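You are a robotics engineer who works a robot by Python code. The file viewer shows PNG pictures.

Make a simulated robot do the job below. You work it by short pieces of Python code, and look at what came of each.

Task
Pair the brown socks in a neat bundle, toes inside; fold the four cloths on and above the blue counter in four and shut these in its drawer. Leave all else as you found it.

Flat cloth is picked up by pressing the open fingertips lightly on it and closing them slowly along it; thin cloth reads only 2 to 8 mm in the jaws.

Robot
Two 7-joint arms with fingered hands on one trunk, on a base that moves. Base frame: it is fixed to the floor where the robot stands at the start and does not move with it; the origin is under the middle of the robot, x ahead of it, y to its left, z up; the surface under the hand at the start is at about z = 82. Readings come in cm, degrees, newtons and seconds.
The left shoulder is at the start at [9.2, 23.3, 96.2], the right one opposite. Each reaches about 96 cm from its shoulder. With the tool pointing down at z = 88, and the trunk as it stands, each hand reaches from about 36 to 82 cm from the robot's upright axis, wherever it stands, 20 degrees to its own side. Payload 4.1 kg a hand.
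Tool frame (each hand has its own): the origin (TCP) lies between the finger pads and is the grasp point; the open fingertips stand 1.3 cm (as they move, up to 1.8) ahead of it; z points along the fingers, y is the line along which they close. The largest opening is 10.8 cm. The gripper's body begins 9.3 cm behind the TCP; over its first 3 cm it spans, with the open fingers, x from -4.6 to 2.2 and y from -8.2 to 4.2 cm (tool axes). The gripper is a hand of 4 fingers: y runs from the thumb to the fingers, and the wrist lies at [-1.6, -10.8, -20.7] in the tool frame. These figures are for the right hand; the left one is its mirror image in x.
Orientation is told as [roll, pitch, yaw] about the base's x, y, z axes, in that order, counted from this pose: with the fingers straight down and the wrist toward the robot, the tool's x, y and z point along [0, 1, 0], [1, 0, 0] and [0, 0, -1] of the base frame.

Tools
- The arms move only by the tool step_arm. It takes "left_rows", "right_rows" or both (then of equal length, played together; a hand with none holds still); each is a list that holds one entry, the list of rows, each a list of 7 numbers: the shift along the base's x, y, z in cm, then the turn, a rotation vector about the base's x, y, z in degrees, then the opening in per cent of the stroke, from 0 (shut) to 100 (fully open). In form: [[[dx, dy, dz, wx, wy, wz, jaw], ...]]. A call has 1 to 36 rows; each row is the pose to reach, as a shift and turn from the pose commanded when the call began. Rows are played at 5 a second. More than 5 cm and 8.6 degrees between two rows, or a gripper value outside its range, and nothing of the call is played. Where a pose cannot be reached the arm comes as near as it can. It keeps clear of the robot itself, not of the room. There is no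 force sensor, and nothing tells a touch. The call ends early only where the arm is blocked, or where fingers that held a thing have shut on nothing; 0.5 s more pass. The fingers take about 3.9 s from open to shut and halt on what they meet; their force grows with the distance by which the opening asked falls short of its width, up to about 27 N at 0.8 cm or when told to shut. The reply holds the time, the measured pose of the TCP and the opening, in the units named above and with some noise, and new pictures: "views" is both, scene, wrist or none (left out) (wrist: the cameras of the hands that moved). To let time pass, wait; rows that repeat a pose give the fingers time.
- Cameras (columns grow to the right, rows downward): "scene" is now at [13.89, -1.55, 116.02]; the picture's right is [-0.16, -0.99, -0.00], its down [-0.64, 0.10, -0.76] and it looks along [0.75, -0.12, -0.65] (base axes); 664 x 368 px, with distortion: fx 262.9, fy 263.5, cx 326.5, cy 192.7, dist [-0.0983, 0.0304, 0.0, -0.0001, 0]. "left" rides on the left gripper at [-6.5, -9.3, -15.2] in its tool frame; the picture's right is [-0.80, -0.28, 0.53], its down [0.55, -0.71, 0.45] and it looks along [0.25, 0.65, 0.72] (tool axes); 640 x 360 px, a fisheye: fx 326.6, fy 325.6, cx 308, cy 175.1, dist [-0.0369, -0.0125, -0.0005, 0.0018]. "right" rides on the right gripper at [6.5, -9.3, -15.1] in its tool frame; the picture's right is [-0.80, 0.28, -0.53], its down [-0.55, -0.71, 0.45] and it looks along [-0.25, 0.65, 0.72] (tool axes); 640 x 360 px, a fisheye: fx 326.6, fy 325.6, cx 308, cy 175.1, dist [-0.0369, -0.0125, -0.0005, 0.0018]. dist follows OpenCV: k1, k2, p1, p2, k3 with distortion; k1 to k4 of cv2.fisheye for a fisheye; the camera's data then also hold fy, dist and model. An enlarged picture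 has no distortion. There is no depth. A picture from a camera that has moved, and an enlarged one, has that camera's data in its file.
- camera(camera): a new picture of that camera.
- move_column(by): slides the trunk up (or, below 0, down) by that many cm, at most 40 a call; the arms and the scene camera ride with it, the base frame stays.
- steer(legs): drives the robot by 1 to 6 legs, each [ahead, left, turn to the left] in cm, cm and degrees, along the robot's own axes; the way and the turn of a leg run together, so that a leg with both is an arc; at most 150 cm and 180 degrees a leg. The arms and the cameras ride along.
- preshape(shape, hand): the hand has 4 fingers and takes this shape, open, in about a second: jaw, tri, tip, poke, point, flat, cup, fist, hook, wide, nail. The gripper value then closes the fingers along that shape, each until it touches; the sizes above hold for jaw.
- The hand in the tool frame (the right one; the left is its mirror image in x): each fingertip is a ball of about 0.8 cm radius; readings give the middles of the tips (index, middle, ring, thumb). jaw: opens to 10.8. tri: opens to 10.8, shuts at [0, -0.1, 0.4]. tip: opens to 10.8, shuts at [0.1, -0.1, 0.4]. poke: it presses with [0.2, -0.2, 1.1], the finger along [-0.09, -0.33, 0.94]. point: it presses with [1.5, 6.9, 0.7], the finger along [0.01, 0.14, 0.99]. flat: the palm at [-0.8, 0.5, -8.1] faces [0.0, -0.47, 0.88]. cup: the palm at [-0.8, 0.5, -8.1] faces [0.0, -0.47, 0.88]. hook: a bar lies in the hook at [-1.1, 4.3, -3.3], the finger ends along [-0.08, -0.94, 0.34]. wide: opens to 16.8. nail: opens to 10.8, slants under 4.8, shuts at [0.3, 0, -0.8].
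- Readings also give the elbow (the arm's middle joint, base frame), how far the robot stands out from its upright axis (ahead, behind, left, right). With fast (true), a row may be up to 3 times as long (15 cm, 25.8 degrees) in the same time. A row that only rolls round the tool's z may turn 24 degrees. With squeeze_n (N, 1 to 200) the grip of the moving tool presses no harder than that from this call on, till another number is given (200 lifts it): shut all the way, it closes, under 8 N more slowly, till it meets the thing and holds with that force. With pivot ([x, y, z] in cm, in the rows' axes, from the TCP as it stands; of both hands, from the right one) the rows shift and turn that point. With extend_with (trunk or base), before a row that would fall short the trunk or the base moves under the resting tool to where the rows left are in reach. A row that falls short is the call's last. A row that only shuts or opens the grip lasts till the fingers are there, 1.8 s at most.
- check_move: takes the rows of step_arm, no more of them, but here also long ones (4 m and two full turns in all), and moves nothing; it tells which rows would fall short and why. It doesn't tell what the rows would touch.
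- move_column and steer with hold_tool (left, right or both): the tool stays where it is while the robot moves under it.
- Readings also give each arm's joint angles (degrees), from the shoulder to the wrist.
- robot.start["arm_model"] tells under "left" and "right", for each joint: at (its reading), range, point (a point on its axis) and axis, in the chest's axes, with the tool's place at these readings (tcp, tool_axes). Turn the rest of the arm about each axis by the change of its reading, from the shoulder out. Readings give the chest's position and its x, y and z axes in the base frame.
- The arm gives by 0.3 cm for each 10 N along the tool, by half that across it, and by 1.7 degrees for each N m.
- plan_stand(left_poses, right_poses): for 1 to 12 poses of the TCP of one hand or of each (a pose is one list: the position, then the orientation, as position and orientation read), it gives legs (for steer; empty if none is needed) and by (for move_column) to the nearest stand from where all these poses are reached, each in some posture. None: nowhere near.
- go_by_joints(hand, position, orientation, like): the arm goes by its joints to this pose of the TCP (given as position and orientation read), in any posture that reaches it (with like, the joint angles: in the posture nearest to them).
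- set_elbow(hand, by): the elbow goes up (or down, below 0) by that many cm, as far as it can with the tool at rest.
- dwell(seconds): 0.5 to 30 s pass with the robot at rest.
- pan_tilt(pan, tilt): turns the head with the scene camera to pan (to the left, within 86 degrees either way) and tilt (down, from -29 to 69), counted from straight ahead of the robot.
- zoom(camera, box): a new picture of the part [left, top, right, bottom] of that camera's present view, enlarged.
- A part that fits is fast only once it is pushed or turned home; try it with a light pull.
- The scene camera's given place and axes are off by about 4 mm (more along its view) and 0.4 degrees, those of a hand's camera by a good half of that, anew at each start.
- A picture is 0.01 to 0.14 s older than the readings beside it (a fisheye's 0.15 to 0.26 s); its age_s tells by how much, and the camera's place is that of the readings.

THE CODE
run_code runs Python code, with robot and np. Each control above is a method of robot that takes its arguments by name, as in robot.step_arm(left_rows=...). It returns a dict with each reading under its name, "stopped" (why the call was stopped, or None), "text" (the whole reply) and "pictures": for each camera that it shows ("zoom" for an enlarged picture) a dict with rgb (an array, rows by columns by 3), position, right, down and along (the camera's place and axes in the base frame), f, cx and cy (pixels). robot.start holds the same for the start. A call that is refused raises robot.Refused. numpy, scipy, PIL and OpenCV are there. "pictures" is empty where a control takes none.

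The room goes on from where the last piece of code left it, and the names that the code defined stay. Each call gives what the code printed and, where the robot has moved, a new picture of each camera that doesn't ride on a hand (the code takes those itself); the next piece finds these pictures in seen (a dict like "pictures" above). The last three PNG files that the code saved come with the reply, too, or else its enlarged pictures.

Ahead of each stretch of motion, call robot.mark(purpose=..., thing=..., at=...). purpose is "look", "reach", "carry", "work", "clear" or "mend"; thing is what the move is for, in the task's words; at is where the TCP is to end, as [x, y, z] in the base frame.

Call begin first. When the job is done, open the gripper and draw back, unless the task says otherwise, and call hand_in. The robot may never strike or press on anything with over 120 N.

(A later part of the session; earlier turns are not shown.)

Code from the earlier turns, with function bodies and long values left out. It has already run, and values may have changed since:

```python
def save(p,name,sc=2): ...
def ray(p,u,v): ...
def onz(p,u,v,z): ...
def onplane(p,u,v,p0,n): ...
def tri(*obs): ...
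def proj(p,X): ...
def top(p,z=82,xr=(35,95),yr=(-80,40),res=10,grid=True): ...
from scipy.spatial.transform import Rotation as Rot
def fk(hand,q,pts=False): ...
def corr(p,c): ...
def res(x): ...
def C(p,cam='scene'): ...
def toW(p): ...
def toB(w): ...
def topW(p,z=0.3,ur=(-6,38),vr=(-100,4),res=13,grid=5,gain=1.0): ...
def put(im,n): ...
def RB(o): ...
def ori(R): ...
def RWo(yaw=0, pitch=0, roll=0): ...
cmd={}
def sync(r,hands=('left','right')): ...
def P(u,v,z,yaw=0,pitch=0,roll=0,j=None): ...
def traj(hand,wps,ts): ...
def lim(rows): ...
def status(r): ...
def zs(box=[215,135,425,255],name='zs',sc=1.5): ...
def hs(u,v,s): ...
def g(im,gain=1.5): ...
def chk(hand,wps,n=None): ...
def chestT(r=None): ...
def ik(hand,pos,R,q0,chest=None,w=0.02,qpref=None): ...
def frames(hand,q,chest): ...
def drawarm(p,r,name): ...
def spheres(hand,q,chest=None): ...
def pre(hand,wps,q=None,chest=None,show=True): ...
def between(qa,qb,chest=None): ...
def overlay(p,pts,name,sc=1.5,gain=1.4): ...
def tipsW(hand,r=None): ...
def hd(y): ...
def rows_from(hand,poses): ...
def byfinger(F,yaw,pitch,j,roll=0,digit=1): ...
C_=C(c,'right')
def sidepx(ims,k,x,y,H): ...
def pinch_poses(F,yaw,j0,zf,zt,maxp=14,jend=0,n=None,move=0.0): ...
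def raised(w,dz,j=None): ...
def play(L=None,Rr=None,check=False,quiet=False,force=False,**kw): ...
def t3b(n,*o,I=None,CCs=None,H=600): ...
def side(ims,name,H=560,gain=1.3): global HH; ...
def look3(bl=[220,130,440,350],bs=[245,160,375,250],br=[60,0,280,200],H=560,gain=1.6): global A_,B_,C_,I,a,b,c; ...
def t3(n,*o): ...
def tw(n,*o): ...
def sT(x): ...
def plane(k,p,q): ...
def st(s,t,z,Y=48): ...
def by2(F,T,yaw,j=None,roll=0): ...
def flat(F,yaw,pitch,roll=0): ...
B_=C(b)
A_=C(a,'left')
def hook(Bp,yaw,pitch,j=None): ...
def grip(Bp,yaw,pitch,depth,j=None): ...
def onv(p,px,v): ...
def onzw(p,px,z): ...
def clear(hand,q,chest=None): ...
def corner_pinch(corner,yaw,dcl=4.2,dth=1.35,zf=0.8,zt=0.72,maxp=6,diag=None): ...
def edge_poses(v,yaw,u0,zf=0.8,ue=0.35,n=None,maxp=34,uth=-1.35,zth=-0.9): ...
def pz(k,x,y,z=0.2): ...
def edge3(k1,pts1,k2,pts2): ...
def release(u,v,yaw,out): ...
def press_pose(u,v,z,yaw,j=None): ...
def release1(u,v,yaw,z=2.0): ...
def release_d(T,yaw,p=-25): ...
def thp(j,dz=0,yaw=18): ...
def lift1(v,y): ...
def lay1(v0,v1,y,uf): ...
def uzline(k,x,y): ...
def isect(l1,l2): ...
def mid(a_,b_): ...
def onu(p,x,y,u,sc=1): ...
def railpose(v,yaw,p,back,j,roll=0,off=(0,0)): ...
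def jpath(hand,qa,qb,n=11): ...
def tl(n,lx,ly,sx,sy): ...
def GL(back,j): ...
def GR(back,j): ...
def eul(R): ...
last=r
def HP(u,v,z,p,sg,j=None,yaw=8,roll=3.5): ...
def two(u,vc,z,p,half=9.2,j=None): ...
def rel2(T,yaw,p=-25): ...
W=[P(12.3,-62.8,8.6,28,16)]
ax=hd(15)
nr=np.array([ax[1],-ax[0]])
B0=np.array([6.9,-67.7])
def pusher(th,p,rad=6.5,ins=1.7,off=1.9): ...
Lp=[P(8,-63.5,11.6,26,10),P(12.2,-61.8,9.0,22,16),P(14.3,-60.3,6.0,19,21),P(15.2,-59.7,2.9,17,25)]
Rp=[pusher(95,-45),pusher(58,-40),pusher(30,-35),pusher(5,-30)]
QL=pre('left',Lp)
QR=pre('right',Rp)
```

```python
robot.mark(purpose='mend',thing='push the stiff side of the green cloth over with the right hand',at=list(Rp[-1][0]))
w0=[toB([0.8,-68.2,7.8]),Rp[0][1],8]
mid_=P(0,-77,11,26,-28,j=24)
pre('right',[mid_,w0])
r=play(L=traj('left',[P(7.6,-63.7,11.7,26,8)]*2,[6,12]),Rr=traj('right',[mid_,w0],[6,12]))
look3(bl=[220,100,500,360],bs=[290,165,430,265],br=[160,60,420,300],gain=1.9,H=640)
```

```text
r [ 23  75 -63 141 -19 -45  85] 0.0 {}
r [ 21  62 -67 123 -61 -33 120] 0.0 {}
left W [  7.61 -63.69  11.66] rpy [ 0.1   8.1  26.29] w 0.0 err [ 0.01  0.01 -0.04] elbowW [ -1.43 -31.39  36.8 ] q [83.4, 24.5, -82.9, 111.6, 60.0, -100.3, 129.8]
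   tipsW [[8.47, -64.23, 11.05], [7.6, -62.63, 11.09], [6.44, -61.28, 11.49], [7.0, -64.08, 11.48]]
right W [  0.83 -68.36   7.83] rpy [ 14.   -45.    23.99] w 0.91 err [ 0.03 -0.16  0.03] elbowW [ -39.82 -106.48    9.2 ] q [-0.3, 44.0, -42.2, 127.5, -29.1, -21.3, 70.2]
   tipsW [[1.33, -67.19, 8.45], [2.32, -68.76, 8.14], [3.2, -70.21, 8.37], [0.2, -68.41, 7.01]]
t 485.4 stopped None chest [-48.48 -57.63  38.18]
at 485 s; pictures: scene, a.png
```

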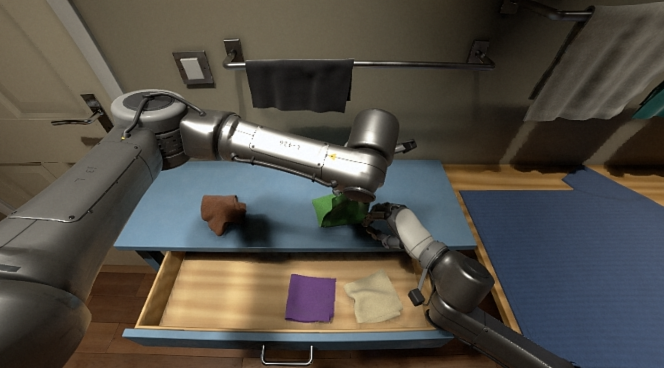

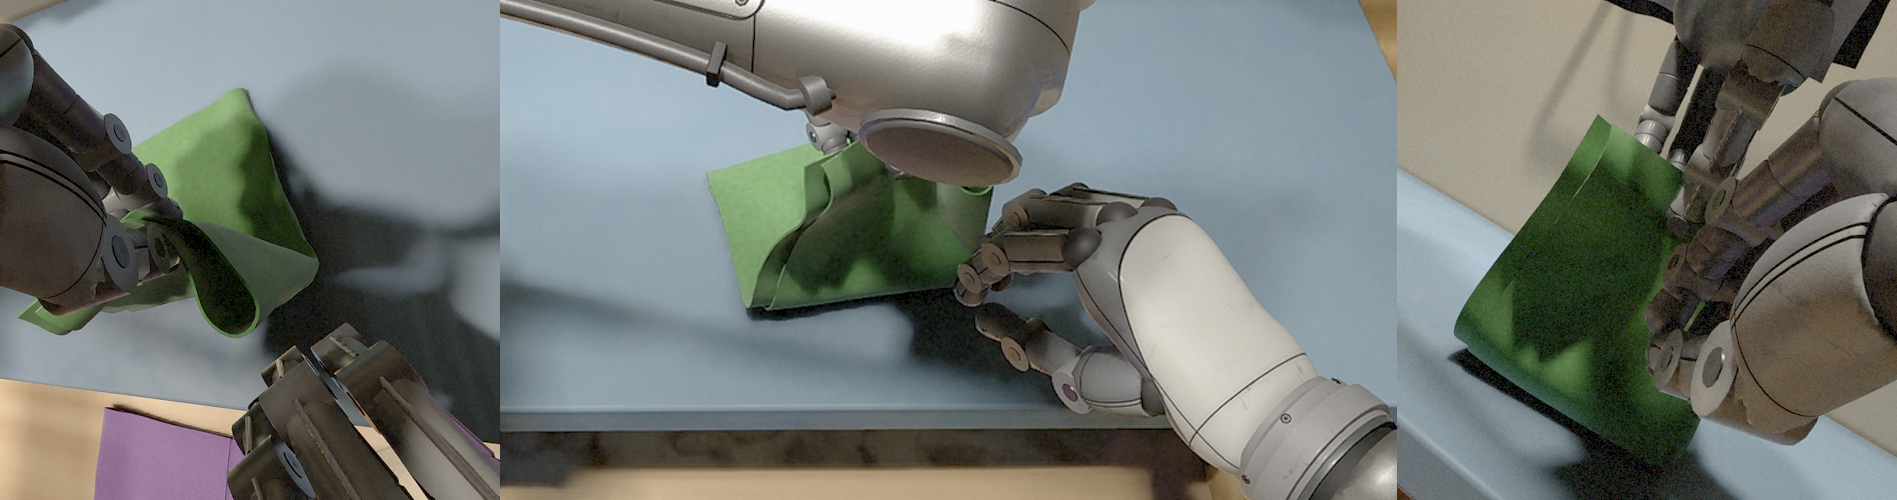

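```python
t3('tube top',(0,238,336),(1,975,193));t3('tube base',(0,318,270),(2,1660,462))
print(clear('right',last['right_joint angles']),between(last['left_joint angles'],last['right_joint angles']))
```

```text
tube top [  3.99 -67.28  12.28] [0.16, 0.16]
tube base [  7.09 -68.29   0.98] [0.18, 0.18]
{} (4.9, 'thumb', 'knuckle')
at 485 s; pictures: none, as the robot has not moved
```

```python
Rp=[pusher(95,-43,ins=1.9),pusher(58,-38,ins=2.0),pusher(30,-34,ins=1.8),pusher(5,-30,ins=1.6)]
Lp=[P(8.2,-63.3,11.6,25,10),P(12.0,-61.8,9.2,22,16),P(14.3,-60.3,6.0,19,21),P(15.2,-59.7,2.9,17,25)]
r=play(L=traj('left',Lp[:2],[4,10]),Rr=traj('right',Rp[:2],[4,10]))
print(clear('right',last['right_joint angles']),between(last['left_joint angles'],last['right_joint angles']))
look3(bl=[220,100,500,360],bs=[290,165,430,265],br=[160,60,420,300],gain=1.9,H=640)
```

```text
left W [ 12.02 -61.82   9.14] rpy [ 0.1  15.8  22.19] w 0.0 err [ 0.02 -0.02 -0.06] elbowW [ -1.87 -28.9   35.3 ] q [80.2, 27.4, -81.1, 102.8, 62.2, -90.6, 114.9]
   tipsW [[12.76, -62.46, 8.46], [12.01, -60.8, 8.52], [11.01, -59.34, 8.97], [11.37, -62.17, 9.06]]
right W [  8.18 -65.38   7.88] rpy [ 13.9  -38.3   24.09] w 0.91 err [ 0.03 -0.08  0.06] elbowW [ -28.47 -106.24   11.9 ] q [18.3, 45.3, -51.1, 121.8, -16.1, -31.5, 71.5]
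   tipsW [[8.77, -64.05, 8.54], [9.77, -65.61, 8.14], [10.6, -67.2, 8.25], [7.4, -65.68, 6.83]]
t 488.0 stopped None chest [-48.43 -57.61  38.15]
{} (1.7, 'thumb', 'knuckle')
at 488 s; pictures: scene, a.png
```

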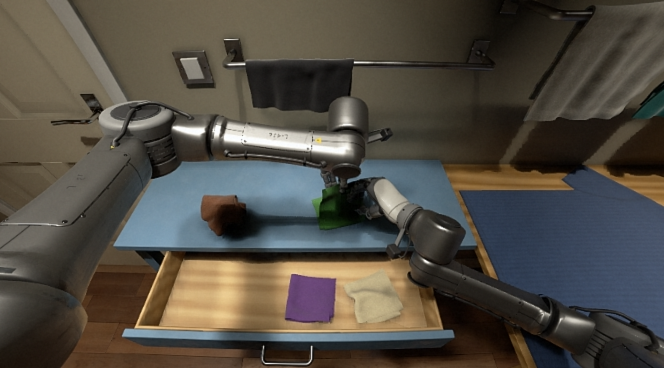

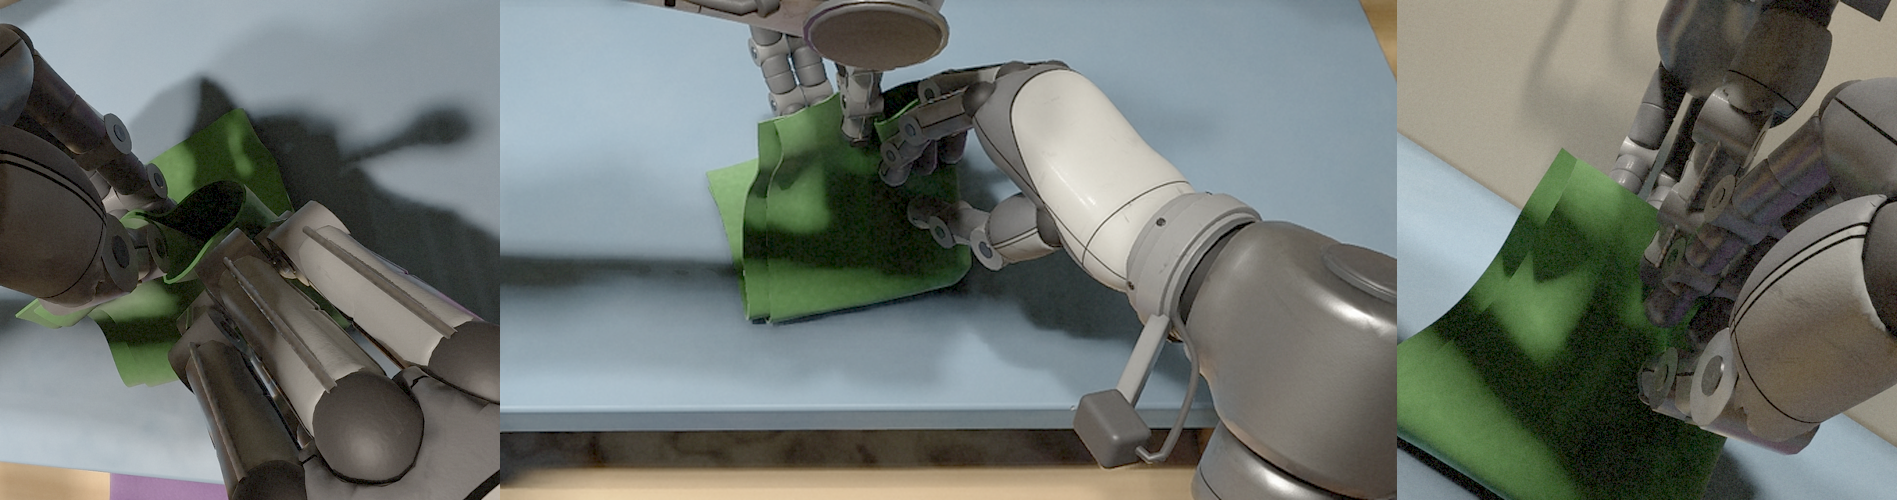

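```python
look3(bl=[270,150,410,290],bs=[330,170,380,220],br=[240,120,360,260],gain=2.2,H=640)
```

```text
at 488 s; pictures: a.png
```

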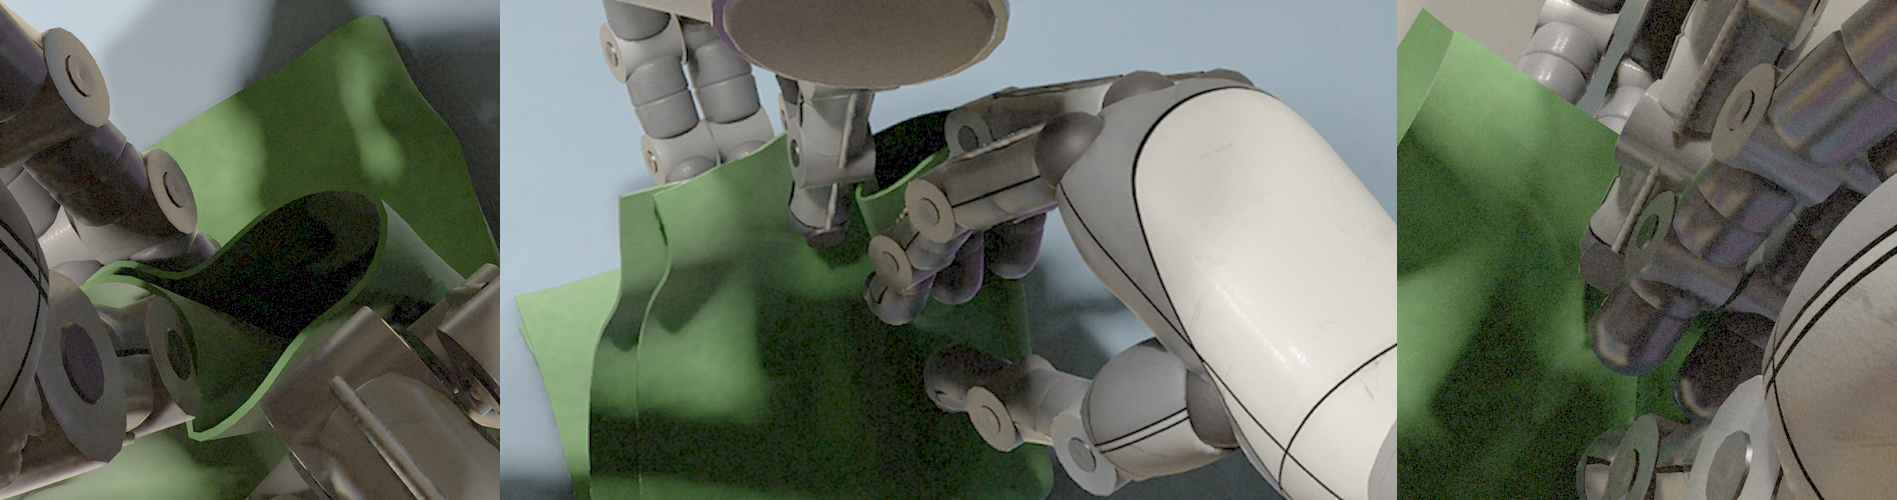

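```python
Rp2=[pusher(30,-34,ins=1.3,rad=7),pusher(3,-28,ins=1.1,rad=7)]
r=play(L=traj('left',Lp[2:],[5,10]),Rr=traj('right',Rp2,[5,10]))
print(clear('right',last['right_joint angles']),between(last['left_joint angles'],last['right_joint angles']))
look3(bl=[250,110,450,310],bs=[305,175,385,235],br=[200,100,380,280],gain=2.2,H=640)
```

```text
left W [ 15.25 -59.77   2.86] rpy [ 0.3  25.   17.29] w 0.0 err [ 0.05 -0.07 -0.04] elbowW [ -2.52 -28.5   32.1 ] q [75.7, 26.5, -81.7, 89.5, 67.0, -80.4, 97.9]
   tipsW [[15.82, -60.5, 2.12], [15.22, -58.78, 2.19], [14.42, -57.22, 2.7], [14.56, -60.07, 2.9]]
right W [ 13.24 -64.94   3.59] rpy [ 14.   -28.3   24.09] w 0.91 err [-0.03 -0.09  0.03] elbowW [ -22.08 -105.46   15.3 ] q [30.1, 46.1, -58.8, 112.6, -2.7, -33.1, 71.4]
   tipsW [[13.91, -63.57, 4.05], [14.85, -65.17, 3.61], [15.7, -66.75, 3.7], [12.3, -65.31, 2.7]]
t 490.5 stopped None chest [-48.36 -57.62  38.2 ]
{'top': (4.2, 'thumb')} (2.6, 'thumb', 'knuckle')
at 491 s; pictures: scene, a.png
```

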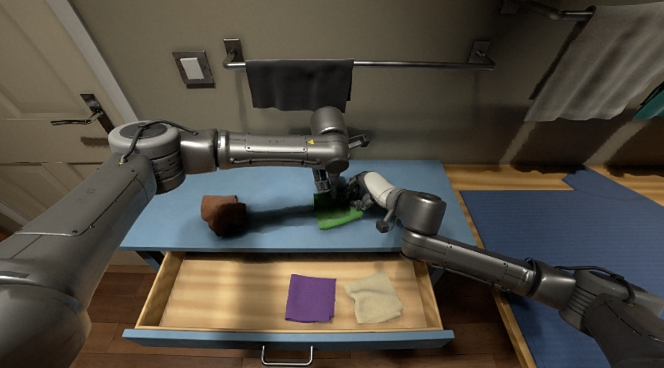

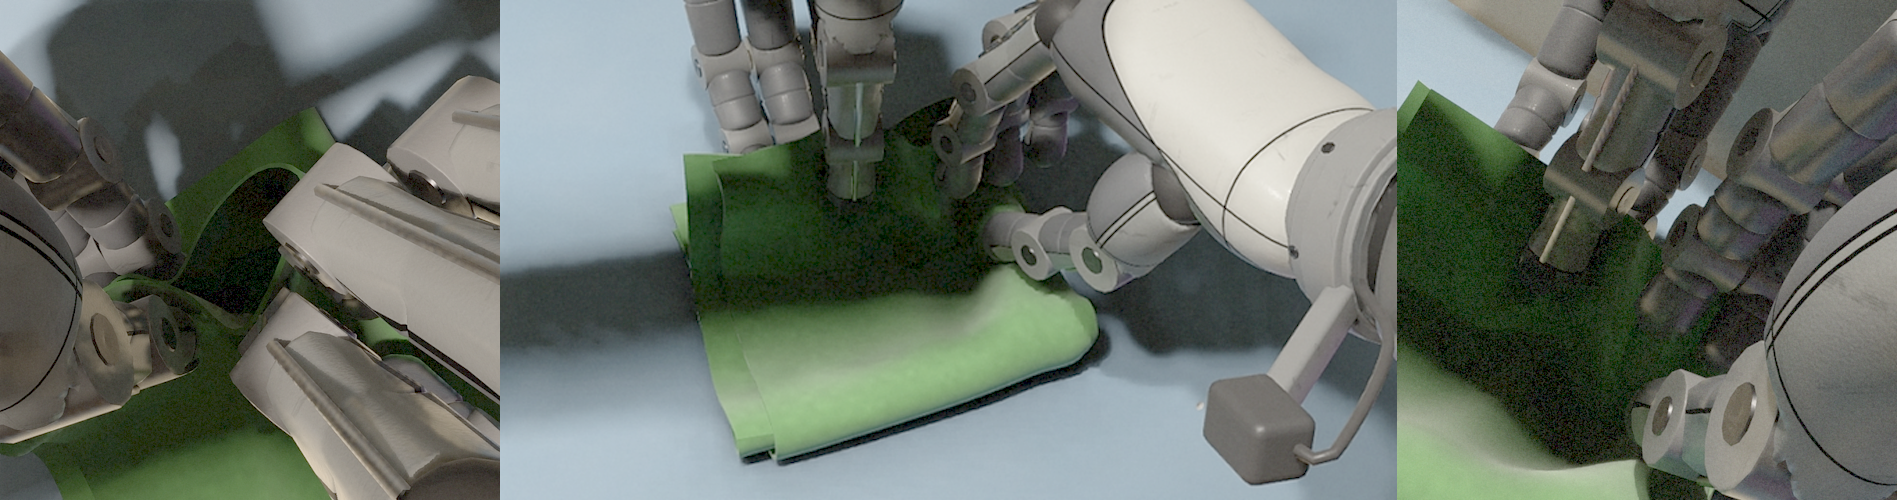

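```python
y3=17;d=np.r_[hd(y3),0];F=np.array([15.2,-59.7,2.05])+d*0.4
Wr=[byfinger(F+d*0.7,y3,23,12),byfinger(F+d*3.0+[0,0,0.4],y3,17,30),byfinger(F+d*3.5+[0,1.5,3.8],y3-3,8,42),P(10,-52,10.5,8,-4,j=60)]
QL=pre('left',Wr);print([between(q,last['right_joint angles']) for q in QL])
robot.mark(purpose='clear',thing='green cloth',at=list(Wr[-1][0]))
play(L=traj('left',Wr,[4,9,13,20]),check=True)
```

```text
l [ 75  27 -82  90  65 -80  99] 0.0 {'hang': (3.8, 'wrist')}
l [ 75  27 -83  92  58 -82 102] 0.0 {'hang': (4.9, 'wrist')}
l [ 75  31 -82 101  49 -86 104] 0.0 {}
l [ 71  42 -84 125  33 -94 108] 0.0 {}
[(2.6, 'thumb', 'knuckle'), (2.8, 'thumb', 'knuckle'), (3.6, 'thumb', 'knuckle'), (10.2, 'cam', 'cam')]
[(1.66, 2.66)] ['every row is in reach']
at 491 s; pictures: scene
```

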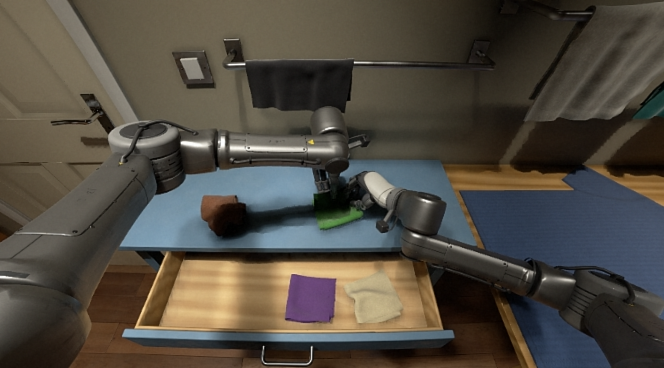

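```python
r=play(L=traj('left',Wr,[4,9,13,20]))
look3(bl=[280,80,520,300],bs=[305,175,385,235],br=[160,100,380,300],gain=1.9,H=640)
put(np.hstack([topW(x,z=0.8,ur=(-3,26),vr=(-75,-47),res=20,gain=1.7) for x in (A_,B_,C_)]),'t')
```

```text
left W [ 10.04 -51.95  10.44] rpy [-0.1  -4.1   8.09] w 6.46 err [ 0.04  0.05 -0.06] elbowW [ -4.86 -18.34  36.2 ] q [76.9, 43.3, -90.8, 126.2, 34.8, -90.1, 114.0]
   tipsW [[14.17, -52.35, 10.41], [13.88, -50.5, 10.28], [13.67, -48.62, 10.73], [6.02, -52.19, 9.84]]
right W [ 13.35 -64.97   3.56] rpy [ 13.9  -28.3   24.09] w 0.91 err [ 0.08 -0.11 -0.  ] elbowW [ -21.99 -105.48   15.3 ] q [30.1, 46.1, -58.7, 112.4, -2.6, -32.9, 71.3]
   tipsW [[14.02, -63.6, 4.02], [14.96, -65.19, 3.58], [15.8, -66.77, 3.67], [12.41, -65.34, 2.67]]
t 495.4 stopped None chest [-48.4  -57.54  38.18]
at 495 s; pictures: scene, a.png, t.png
```

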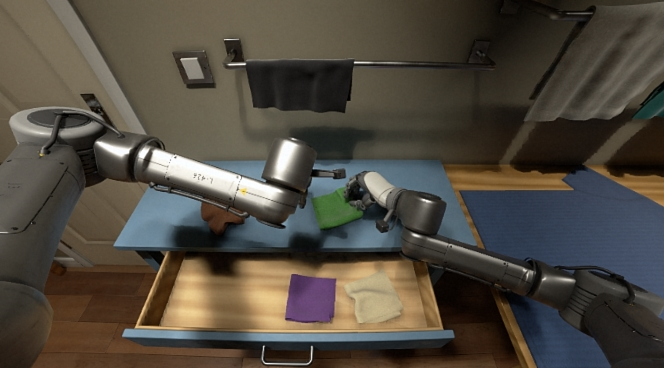

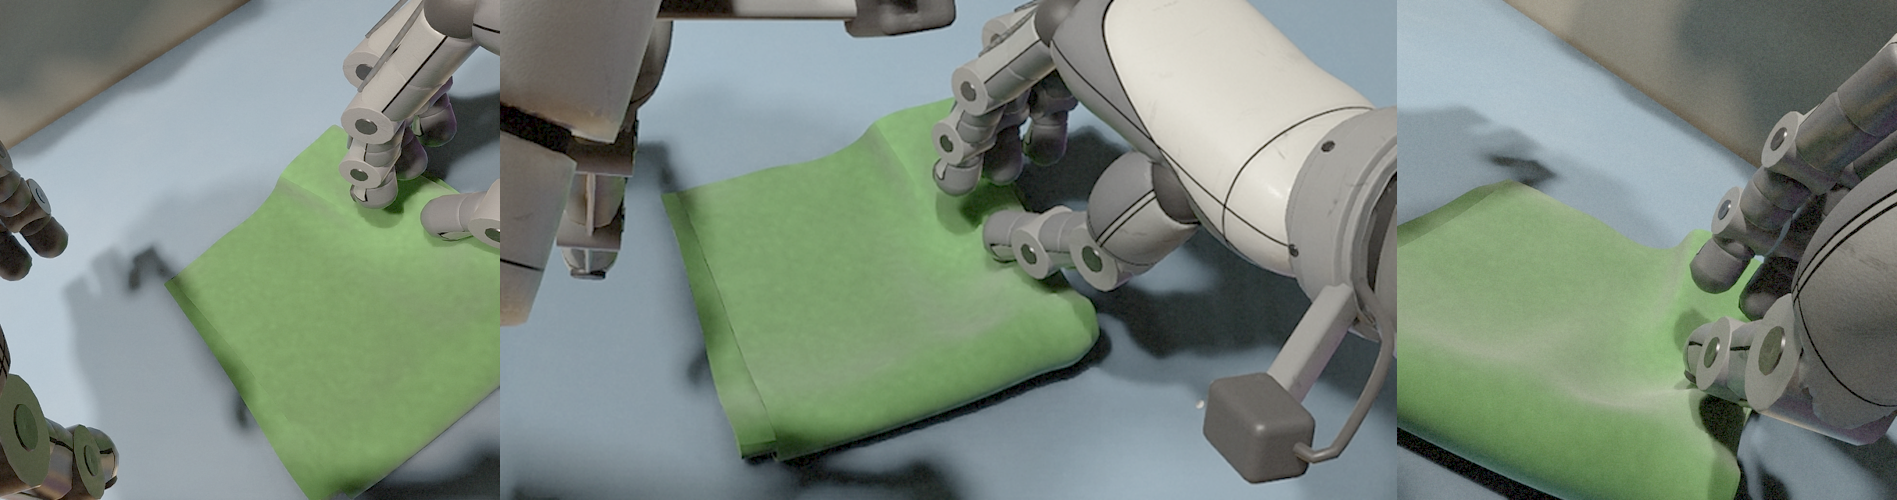

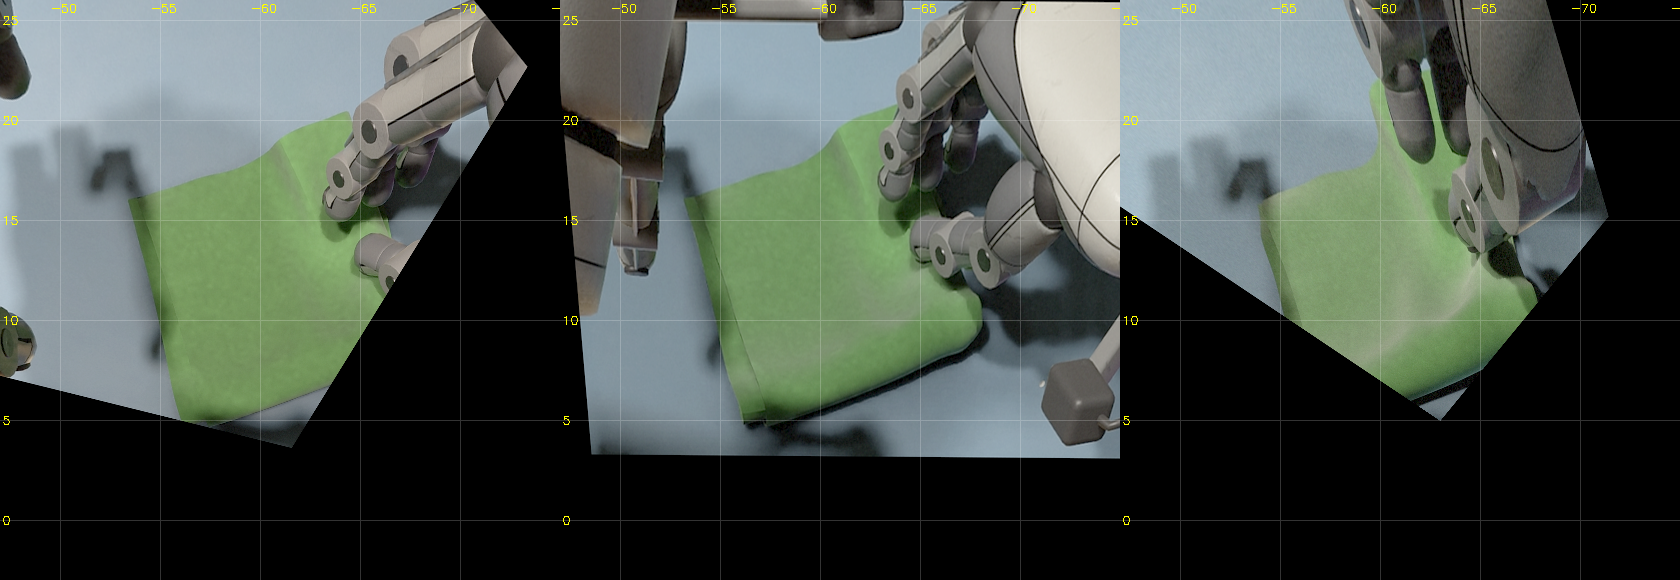

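```python
c0=np.array([12.65,-63.6]);cc=np.array([12.2,-60.6])  # press point, cloth centre
def sw(a,sh=(0,0),z=1.5):
    t=np.radians(a);xy=cc+np.array([[np.cos(t),-np.sin(t)],[np.sin(t),np.cos(t)]])@(c0-cc)+sh
    return P(*xy,z,17+a,-1.0,0,50)
Wp=[raised(sw(0),3.6,48),sw(0),sw(-9,(-0.7,0.3),1.45),sw(-19,(-1.5,0.6),1.45)]
Q=pre('right',Wp);print([between(last['left_joint angles'],q) for q in Q])
```

```text
r [ 45  36 -58 116  25 -81  59] 0.0 {}
r [ 42  35 -60 112  22 -77  59] 0.0 {'top': (4.2, 'thumb')}
r [ 42  33 -61 114  17 -84  68] 0.0 {'top': (4.2, 'thumb')}
r [ 42  30 -62 114  14 -93  78] 0.0 {'top': (4.2, 'thumb')}
[(-0.8, 'cam', 'cam'), (1.9, 'cam', 'wrist'), (0.2, 'cam', 'wrist'), (-2.0, 'cam', 'wrist')]
at 495 s; pictures: none, as the robot has not moved
```

```python
WR=[raised(cmd['right'],3.5),P(8,-74,10.5,26,-16,j=26),P(4,-85,12.5,28,-7,j=44)]
c0=np.array([12.5,-64.0])
WL=[P(10.3,-52.8,10.4,9,-4,j=58),P(11.3,-57,9.5,12,-3,j=54),raised(sw(0),4.5,50)]
QL=pre('left',WL);QR=pre('right',WR);print([between(a_,b_) for a_,b_ in zip(QL,QR)])
robot.mark(purpose='work',thing='pat the folded green cloth flat and square it',at=list(sw(-18)[0]))
r=play(L=traj('left',WL,[4,9,16]),Rr=traj('right',WR,[4,9,16]))
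look3(bl=[220,100,500,360],bs=[290,165,430,265],br=[60,40,300,240],gain=1.7,H=640)
```

```text
l [ 77  41 -91 124  36 -91 114] 0.0 {}
l [ 79  34 -90 117  39 -92 117] 0.0 {}
l [ 79  22 -91 103  43 -93 120] 0.0 {}
r [ 32  47 -57 116   3 -37  69] 0.0 {}
r [ 32  60 -52 134  19 -59  57] 0.0 {}
r [ 29  82 -46 138  41 -48  48] 0.0 {}
[(7.1, 'cam', 'cam'), (6.4, 'cam', 'palm'), (6.3, 'cam', 'knuckle')]
left W [ 12.53 -63.97   5.98] rpy [ 0.1  -1.   16.79] w 5.51 err [ 0.03  0.03 -0.02] elbowW [ -2.11 -31.89  32.3 ] q [78.1, 21.9, -89.6, 103.9, 41.9, -93.6, 119.6]
   tipsW [[16.17, -63.85, 5.66], [15.61, -62.01, 5.63], [15.15, -60.3, 6.02], [9.0, -64.69, 5.65]]
right W [  3.99 -85.16  12.59] rpy [ 0.1  -7.2  27.89] w 4.67 err [-0.01 -0.16  0.09] elbowW [ -29.19 -117.96   39.2 ] q [42.7, 87.8, -65.0, 138.4, 34.0, -40.3, 58.5]
   tipsW [[6.4, -82.79, 12.66], [7.34, -84.41, 12.57], [8.06, -86.04, 12.9], [1.37, -86.83, 11.86]]
t 499.0 stopped None chest [-48.44 -57.7   38.19]
at 499 s; pictures: scene, a.png
```

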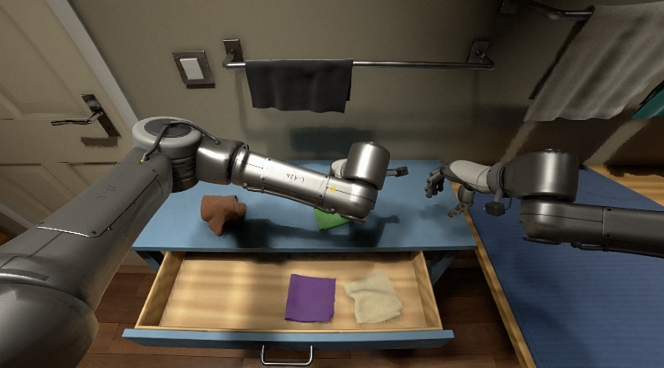

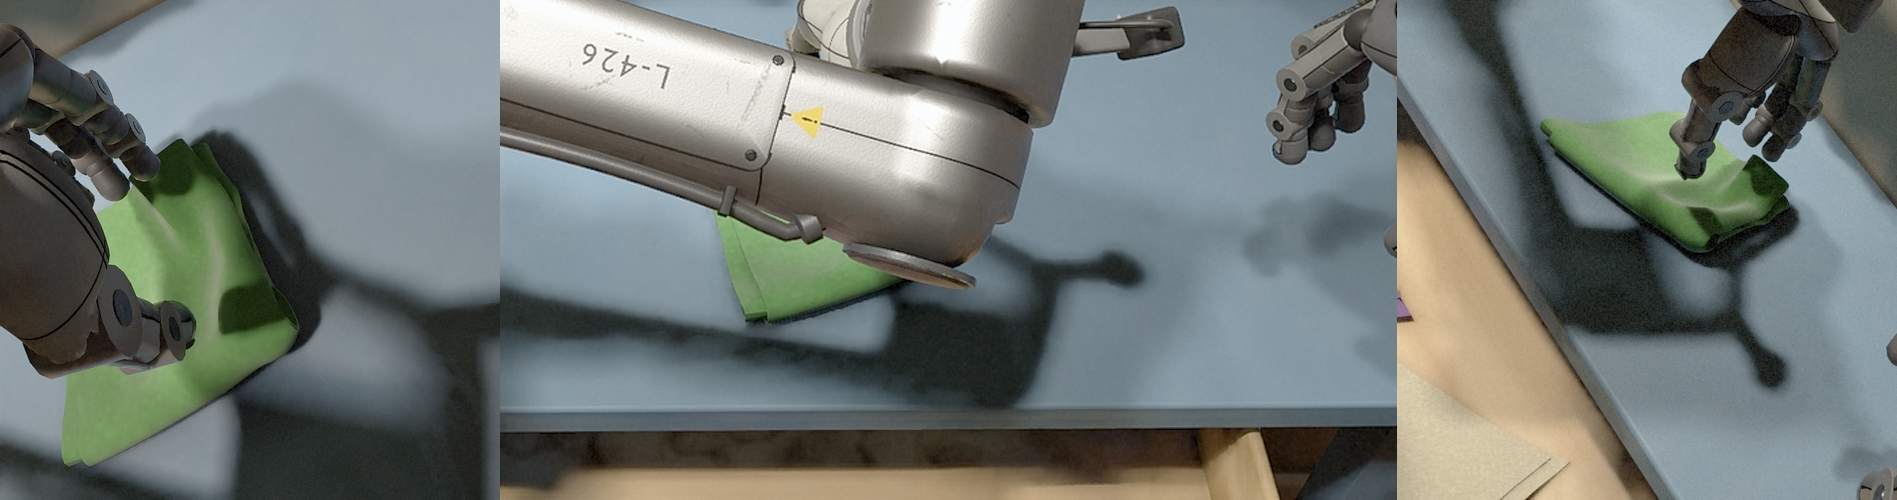

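```python
c0=np.array([12.9,-64.4])
Wp=[sw(0,z=1.42),sw(-9,(-0.7,0.3),1.4),sw(-19,(-1.5,0.6),1.4)]
r=play(L=traj('left',Wp,[5,9,13]))
look3(bl=[220,100,500,360],bs=[290,165,430,265],br=[60,40,300,240],gain=1.7,H=640)
```

```text
left W [ 10.23 -63.86   1.53] rpy [ 0.3  -1.2  -1.71] w 5.4 err [ 0.1  -0.04  0.13] elbowW [ -2.69 -28.98  31.2 ] q [75.7, 25.5, -96.9, 107.9, 32.0, -80.0, 110.7]
   tipsW [[13.65, -64.93, 1.24], [13.77, -62.98, 1.2], [13.88, -61.22, 1.59], [6.73, -63.43, 1.17]]
right W [  4.02 -85.14  12.57] rpy [ 0.1  -7.2  27.89] w 4.67 err [ 0.02 -0.14  0.07] elbowW [ -29.09 -117.97   39.2 ] q [42.7, 87.7, -65.0, 138.2, 34.0, -40.3, 58.5]
   tipsW [[6.43, -82.78, 12.64], [7.38, -84.39, 12.55], [8.09, -86.03, 12.88], [1.41, -86.82, 11.84]]
t 502.1 stopped None chest [-48.46 -57.67  38.27]
at 502 s; pictures: scene, a.png
```

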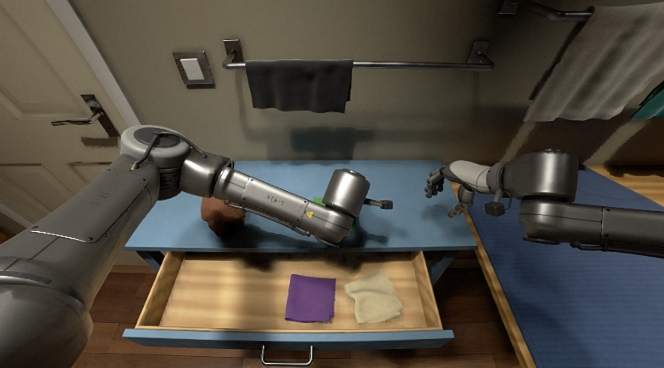

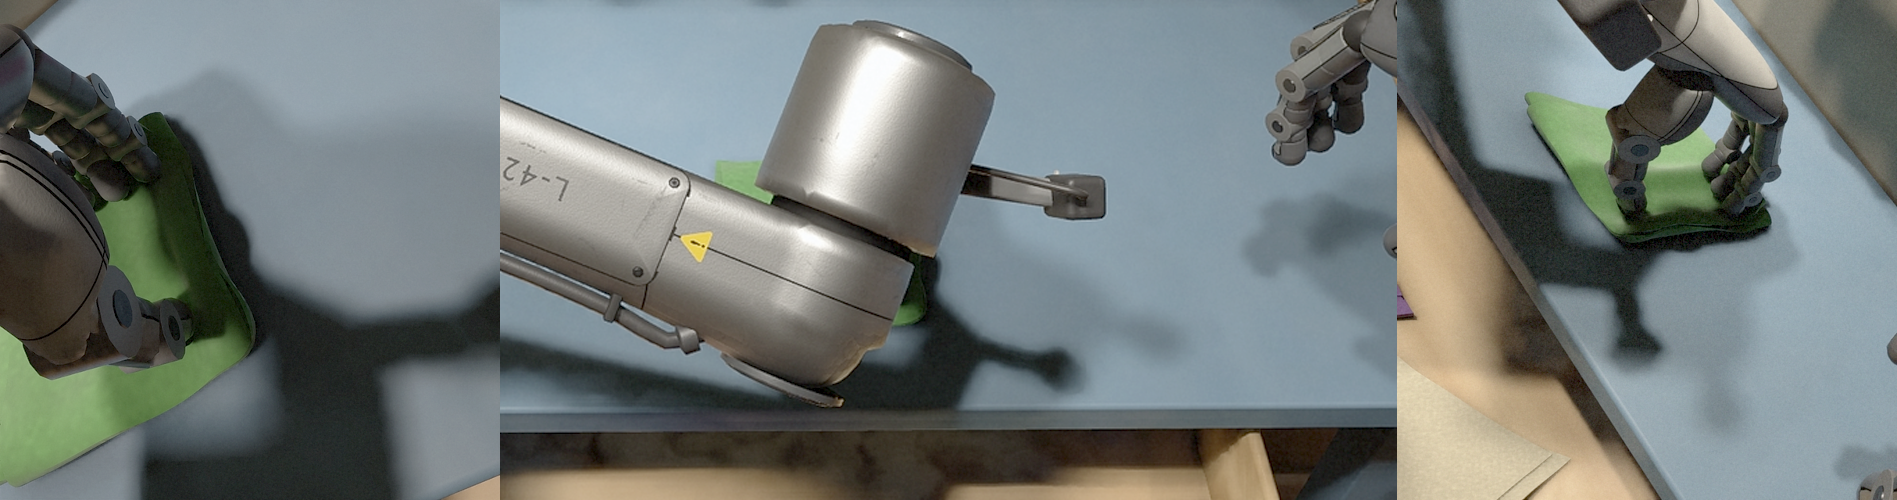

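```python
y4=-2
E=edge_poses(-60.1,y4,8.0,zf=1.05,ue=0.45,maxp=32)
robot.mark(purpose='reach',thing='folded green cloth',at=list(E[0][0]))
r=play(L=traj('left',[P(9.6,-63.4,5,-2,-3,j=58),raised(E[0],4.2)],[3,10]),quiet=True);print(tipsW('left'))
look3(bl=[220,100,500,360],bs=[290,165,430,265],br=[60,40,300,240],gain=1.7,H=640)
put(np.hstack([topW(x,z=0.9,ur=(-3,26),vr=(-75,-47),res=20,gain=1.7) for x in (A_,B_,C_)]),'t')
```

```text
[[  8.04 -61.11   5.2 ]
 [  8.07 -59.33   5.21]
 [  8.06 -57.26   5.58]
 [ -1.24 -59.3    3.28]]
at 504 s; pictures: scene, a.png, t.png
```

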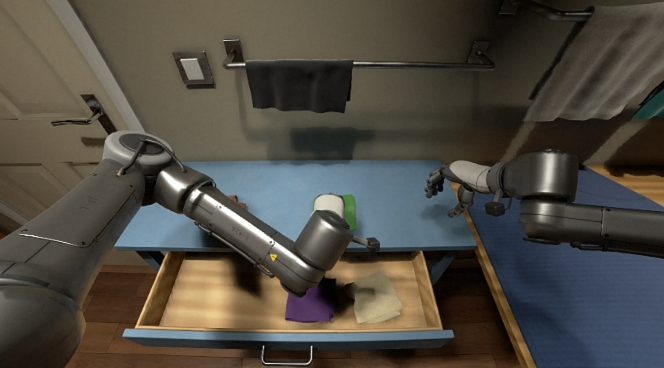

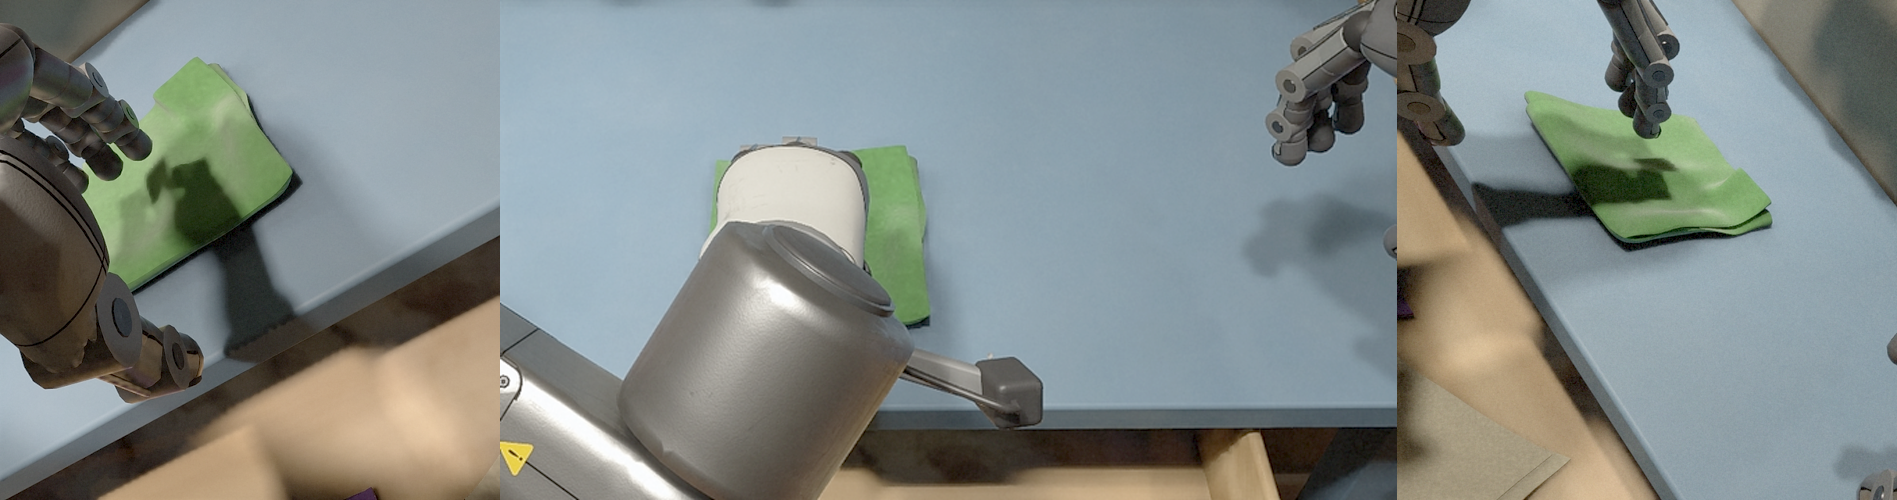

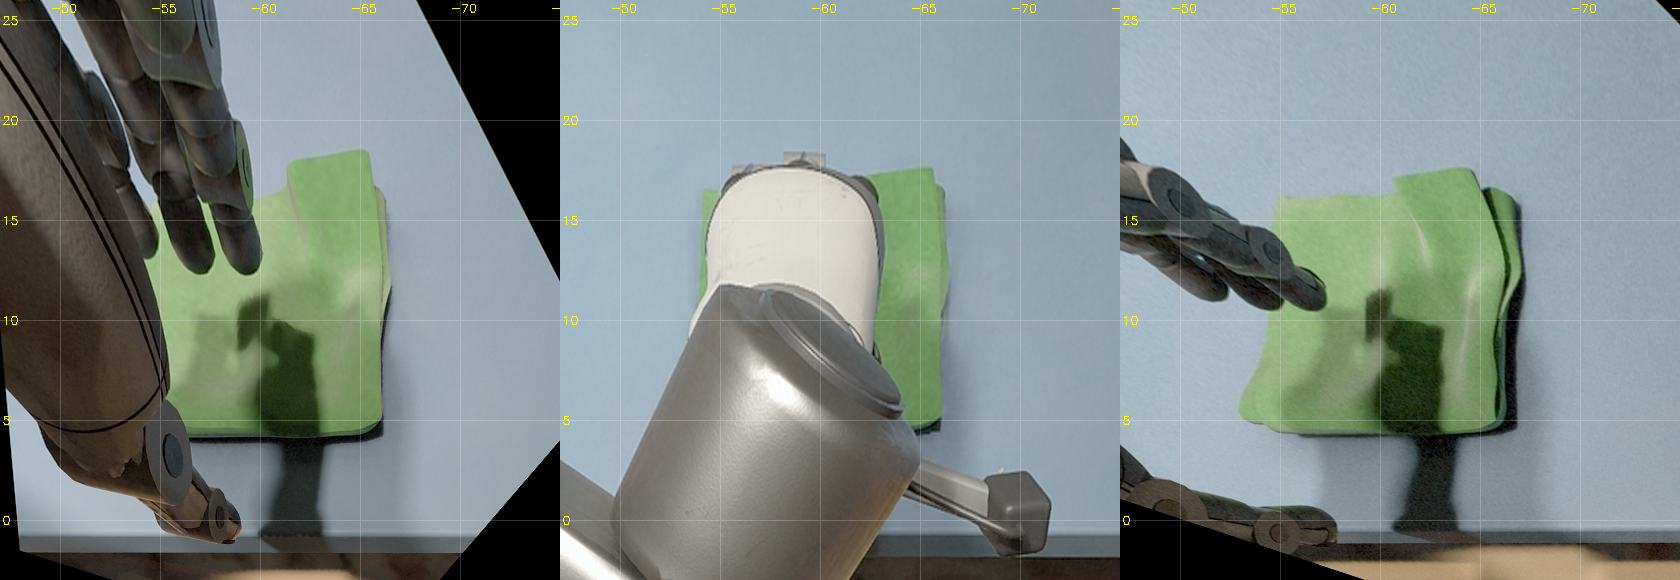

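```python
y4=-1
E=edge_poses(-60.2,y4,7.5,zf=1.05,ue=0.45,maxp=32)
r=play(L=np.vstack([traj('left',[E[0]],[5]),rows_from('left',E[1:])]),squeeze_n=7)
print(np.linalg.norm(tipsW('left')[:3]-tipsW('left')[3],axis=1)-1.6)
look3(bl=[220,130,440,350],bs=[290,165,430,265],br=[40,40,280,240],gain=1.7,H=640)
```

```text
left W [ -0.66 -60.26   0.91] rpy [ -0.   -31.9   -1.01] w 0.8 err [-0.   -0.08  0.08] elbowW [ -5.03 -30.45  23.6 ] q [67.0, 19.5, -117.9, 120.9, -7.7, -114.2, 130.2]
   tipsW [[0.3, -61.23, 1.04], [0.63, -59.28, 1.16], [-0.14, -57.55, 1.08], [-1.33, -60.33, 0.29]]
right W [  4.02 -85.14  12.54] rpy [ 0.1  -7.2  27.89] w 4.67 err [ 0.02 -0.14  0.04] elbowW [ -29.09 -117.97   39.2 ] q [42.7, 87.6, -65.1, 138.1, 34.0, -40.3, 58.5]
   tipsW [[6.43, -82.78, 12.61], [7.38, -84.39, 12.52], [8.09, -86.03, 12.85], [1.41, -86.82, 11.81]]
t 510.2 stopped None chest [-48.52 -57.67  38.29]
[0.4  0.79 1.52]
at 510 s; pictures: scene, a.png
```

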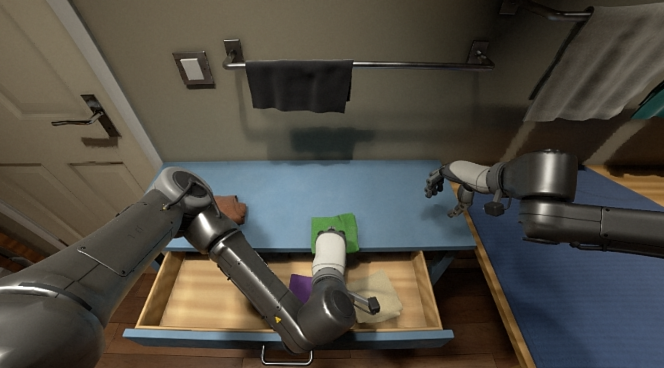

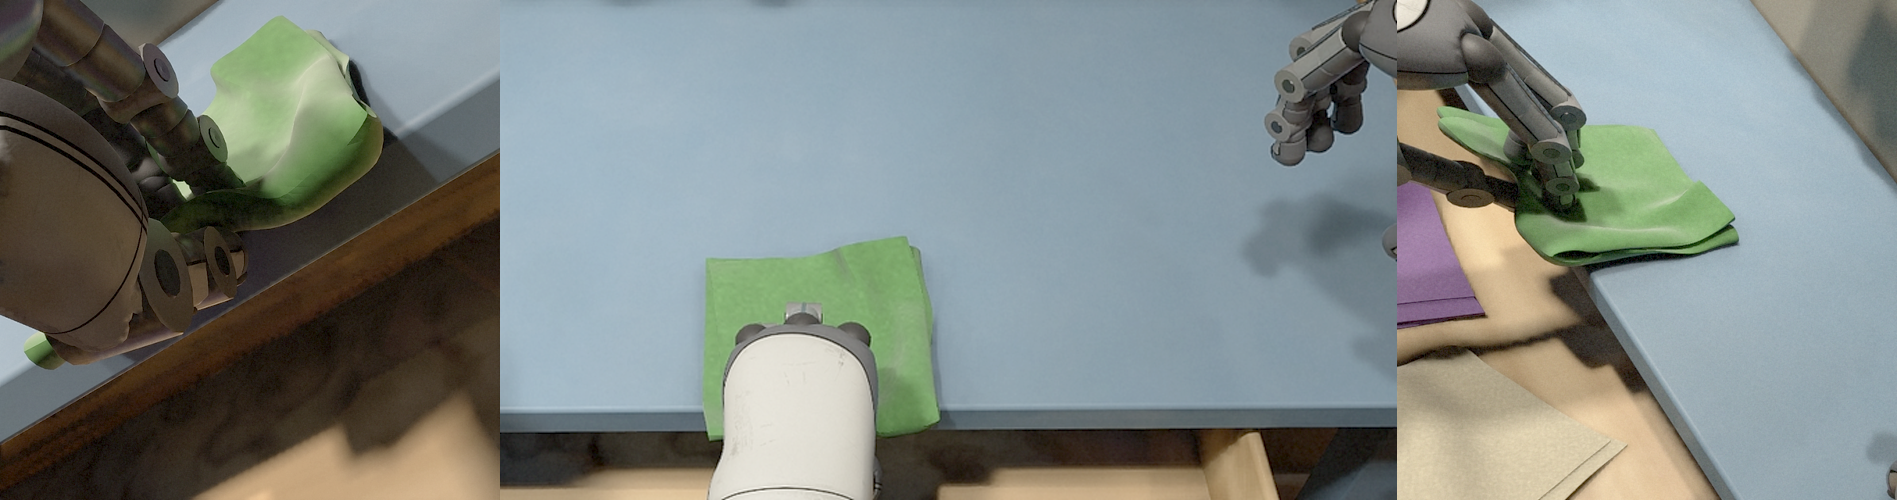

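```python
W1=[P(-0.6,-60.1,5,y4,-28),P(-1.6,-58.5,10,-14,-27),P(-6,-52,9.5,-54,-28),P(-8.9,-45.6,2.6,-90,-30)]
W2=[P(-8.9,-44,-0.2,-90,-30),P(-8.9,-39,-4.6,-90,-27),P(-8.9,-35.6,-9.1,-90,-20)]
Wr=release_d([-8.9,-35,-9.5],-90,-20)
Q=pre('left',W1+W2+Wr)
for q in Q: print(toW(np.array(frames('left',q,chestT())[0][3])),end=' ')
L=traj('left',W1+W2,[4,8,15,23,26,31,36]);play(L=L,check=True)
```

```text
l [  71   22 -113  128   -1 -114  128] 0.0 {}
l [  74   33 -113  138   -7 -103  119] 0.0 {}
l [  75   64 -121  135  -46  -41  118] 0.0 {}
l [  94   52 -147  113 -110  -44  172] 2.1 {}
l [  90   52 -147  109 -112  -46  172] 2.2 {'socks': (4.0, 'wrist')}
l [  84   54 -147  104 -117  -46  172] 2.6 {'top': (5.2, 'wrist'), 'dfront': (4.0, 'cam'), 'socks': (3.1, 'wrist')}
l [  81   54 -147  100 -118  -41  172] 2.6 {'top': (3.4, 'wrist'), 'dfront': (1.4, 'cam'), 'dL': (5.7, 'wrist'), 'dfloor': (3.0, 'thumb'), 'socks': (3.1, 'wrist')}
l [  82   54 -147  101 -118  -39  172] 2.6 {'top': (3.8, 'wrist'), 'dfront': (1.9, 'cam'), 'dfloor': (3.3, 'thumb'), 'socks': (3.2, 'wrist')}
l [  84   56 -147  103 -118  -33  172] 2.6 {'top': (5.3, 'wrist'), 'dfront': (3.1, 'cam'), 'dfloor': (3.8, 'thumb'), 'socks': (4.0, 'wrist')}
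l [  90   60 -147  110 -118  -25  172] 2.8 {}
[ -3.81 -29.68  26.82] [ -3.76 -23.61  31.2 ] [-12.98  -6.5   38.96] [ -7.17 -14.49  46.03] [ -7.14 -13.99  43.7 ] [ -8.47 -11.74  41.05] [ -8.62 -11.52  39.22] [ -8.72 -11.37  39.66] [ -9.29 -10.64  41.12] [-10.41  -9.74  45.04] [(1.71, 6.29)] ['every row is in reach']
at 510 s; pictures: scene
```

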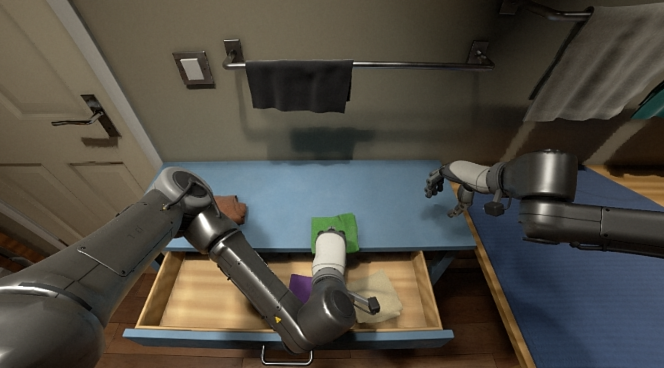

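```python
def poses_of(hand,rows):
    p0,R_,j=cmd[hand];return [[p0+x[:3],Rot.from_rotvec(x[3:6],degrees=True).as_matrix()@R_,x[6]] for x in rows]
Ps=poses_of('left',L)
Q=pre('left',Ps,show=False)
for i in (14,18,22,25,30,35): print(i,Q[i].round(),clear('left',Q[i]),toW(np.array(frames('left',Q[i],chestT())[0][3])))
qp=[30,55,-65,110,-60,35,100]
Q=pre('left',W1[-1:]+W2+Wr,qp)
for q in Q: print(toW(np.array(frames('left',q,chestT())[0][3])),end=' ')
```

```text
14 [  74.   64. -121.  135.  -46.  -41.  118.] {} [-13.01  -6.47  38.91]
18 [  99.   54. -147.  119.  -96.  -42.  172.] {} [ -7.82 -14.59  49.23]
22 [  94.   52. -147.  113. -110.  -44.  172.] {} [ -7.17 -14.49  46.03]
25 [  90.   52. -147.  109. -112.  -46.  172.] {'socks': (4.0, 'wrist')} [ -7.14 -13.99  43.7 ]
30 [  84.   54. -147.  104. -117.  -46.  172.] {'top': (5.2, 'wrist'), 'dfront': (4.0, 'cam'), 'socks': (3.1, 'wrist')} [ -8.47 -11.74  41.05]
35 [  81.   54. -147.  100. -118.  -41.  172.] {'top': (3.4, 'wrist'), 'dfront': (1.4, 'cam'), 'dL': (5.7, 'wrist'), 'dfloor': (3.0, 'thumb'), 'socks': (3.1, 'wrist')} [ -8.62 -11.52  39.22]
l [ 25  66 -62 112 -43  34  84] 0.0 {'socks': (5.6, 'wrist')}
l [ 23  65 -62 109 -40  35  77] 0.0 {'top': (5.9, 'wrist'), 'socks': (5.7, 'wrist')}
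l [ 20  67 -63 102 -37  39  69] 0.0 {'top': (4.9, 'knuckle'), 'dfront': (5.7, 'cam'), 'dL': (1.9, 'wrist'), 'socks': (5.2, 'flange')}
l [ 20  66 -64  97 -43  40  71] 0.0 {'top': (3.9, 'palm'), 'dfront': (3.4, 'cam'), 'dL': (-0.5, 'wrist'), 'dfloor': (3.1, 'thumb'), 'socks': (4.7, 'wrist')}
l [ 20  67 -64  98 -45  40  72] 0.0 {'top': (4.0, 'palm'), 'dfront': (3.7, 'cam'), 'dL': (0.0, 'wrist'), 'dfloor': (3.3, 'thumb'), 'socks': (4.9, 'wrist')}
l [ 21  69 -64  99 -51  40  79] 0.0 {'top': (4.1, 'knuckle'), 'dfront': (4.9, 'cam'), 'dL': (1.8, 'wrist'), 'dfloor': (4.0, 'thumb'), 'socks': (5.1, 'flange')}
l [ 24  73 -62 105 -59  40  91] 0.0 {'top': (4.6, 'knuckle'), 'socks': (5.9, 'palm')}
[-27.8   -0.89  23.37] [-28.77  -0.88  22.61] [-30.35  -0.21  22.89] [-30.46  -0.35  22.53] [-30.4   -0.2   22.88] [-30.24   0.37  24.29] [-29.75   1.23  27.  ]
at 510 s; pictures: none, as the robot has not moved
```

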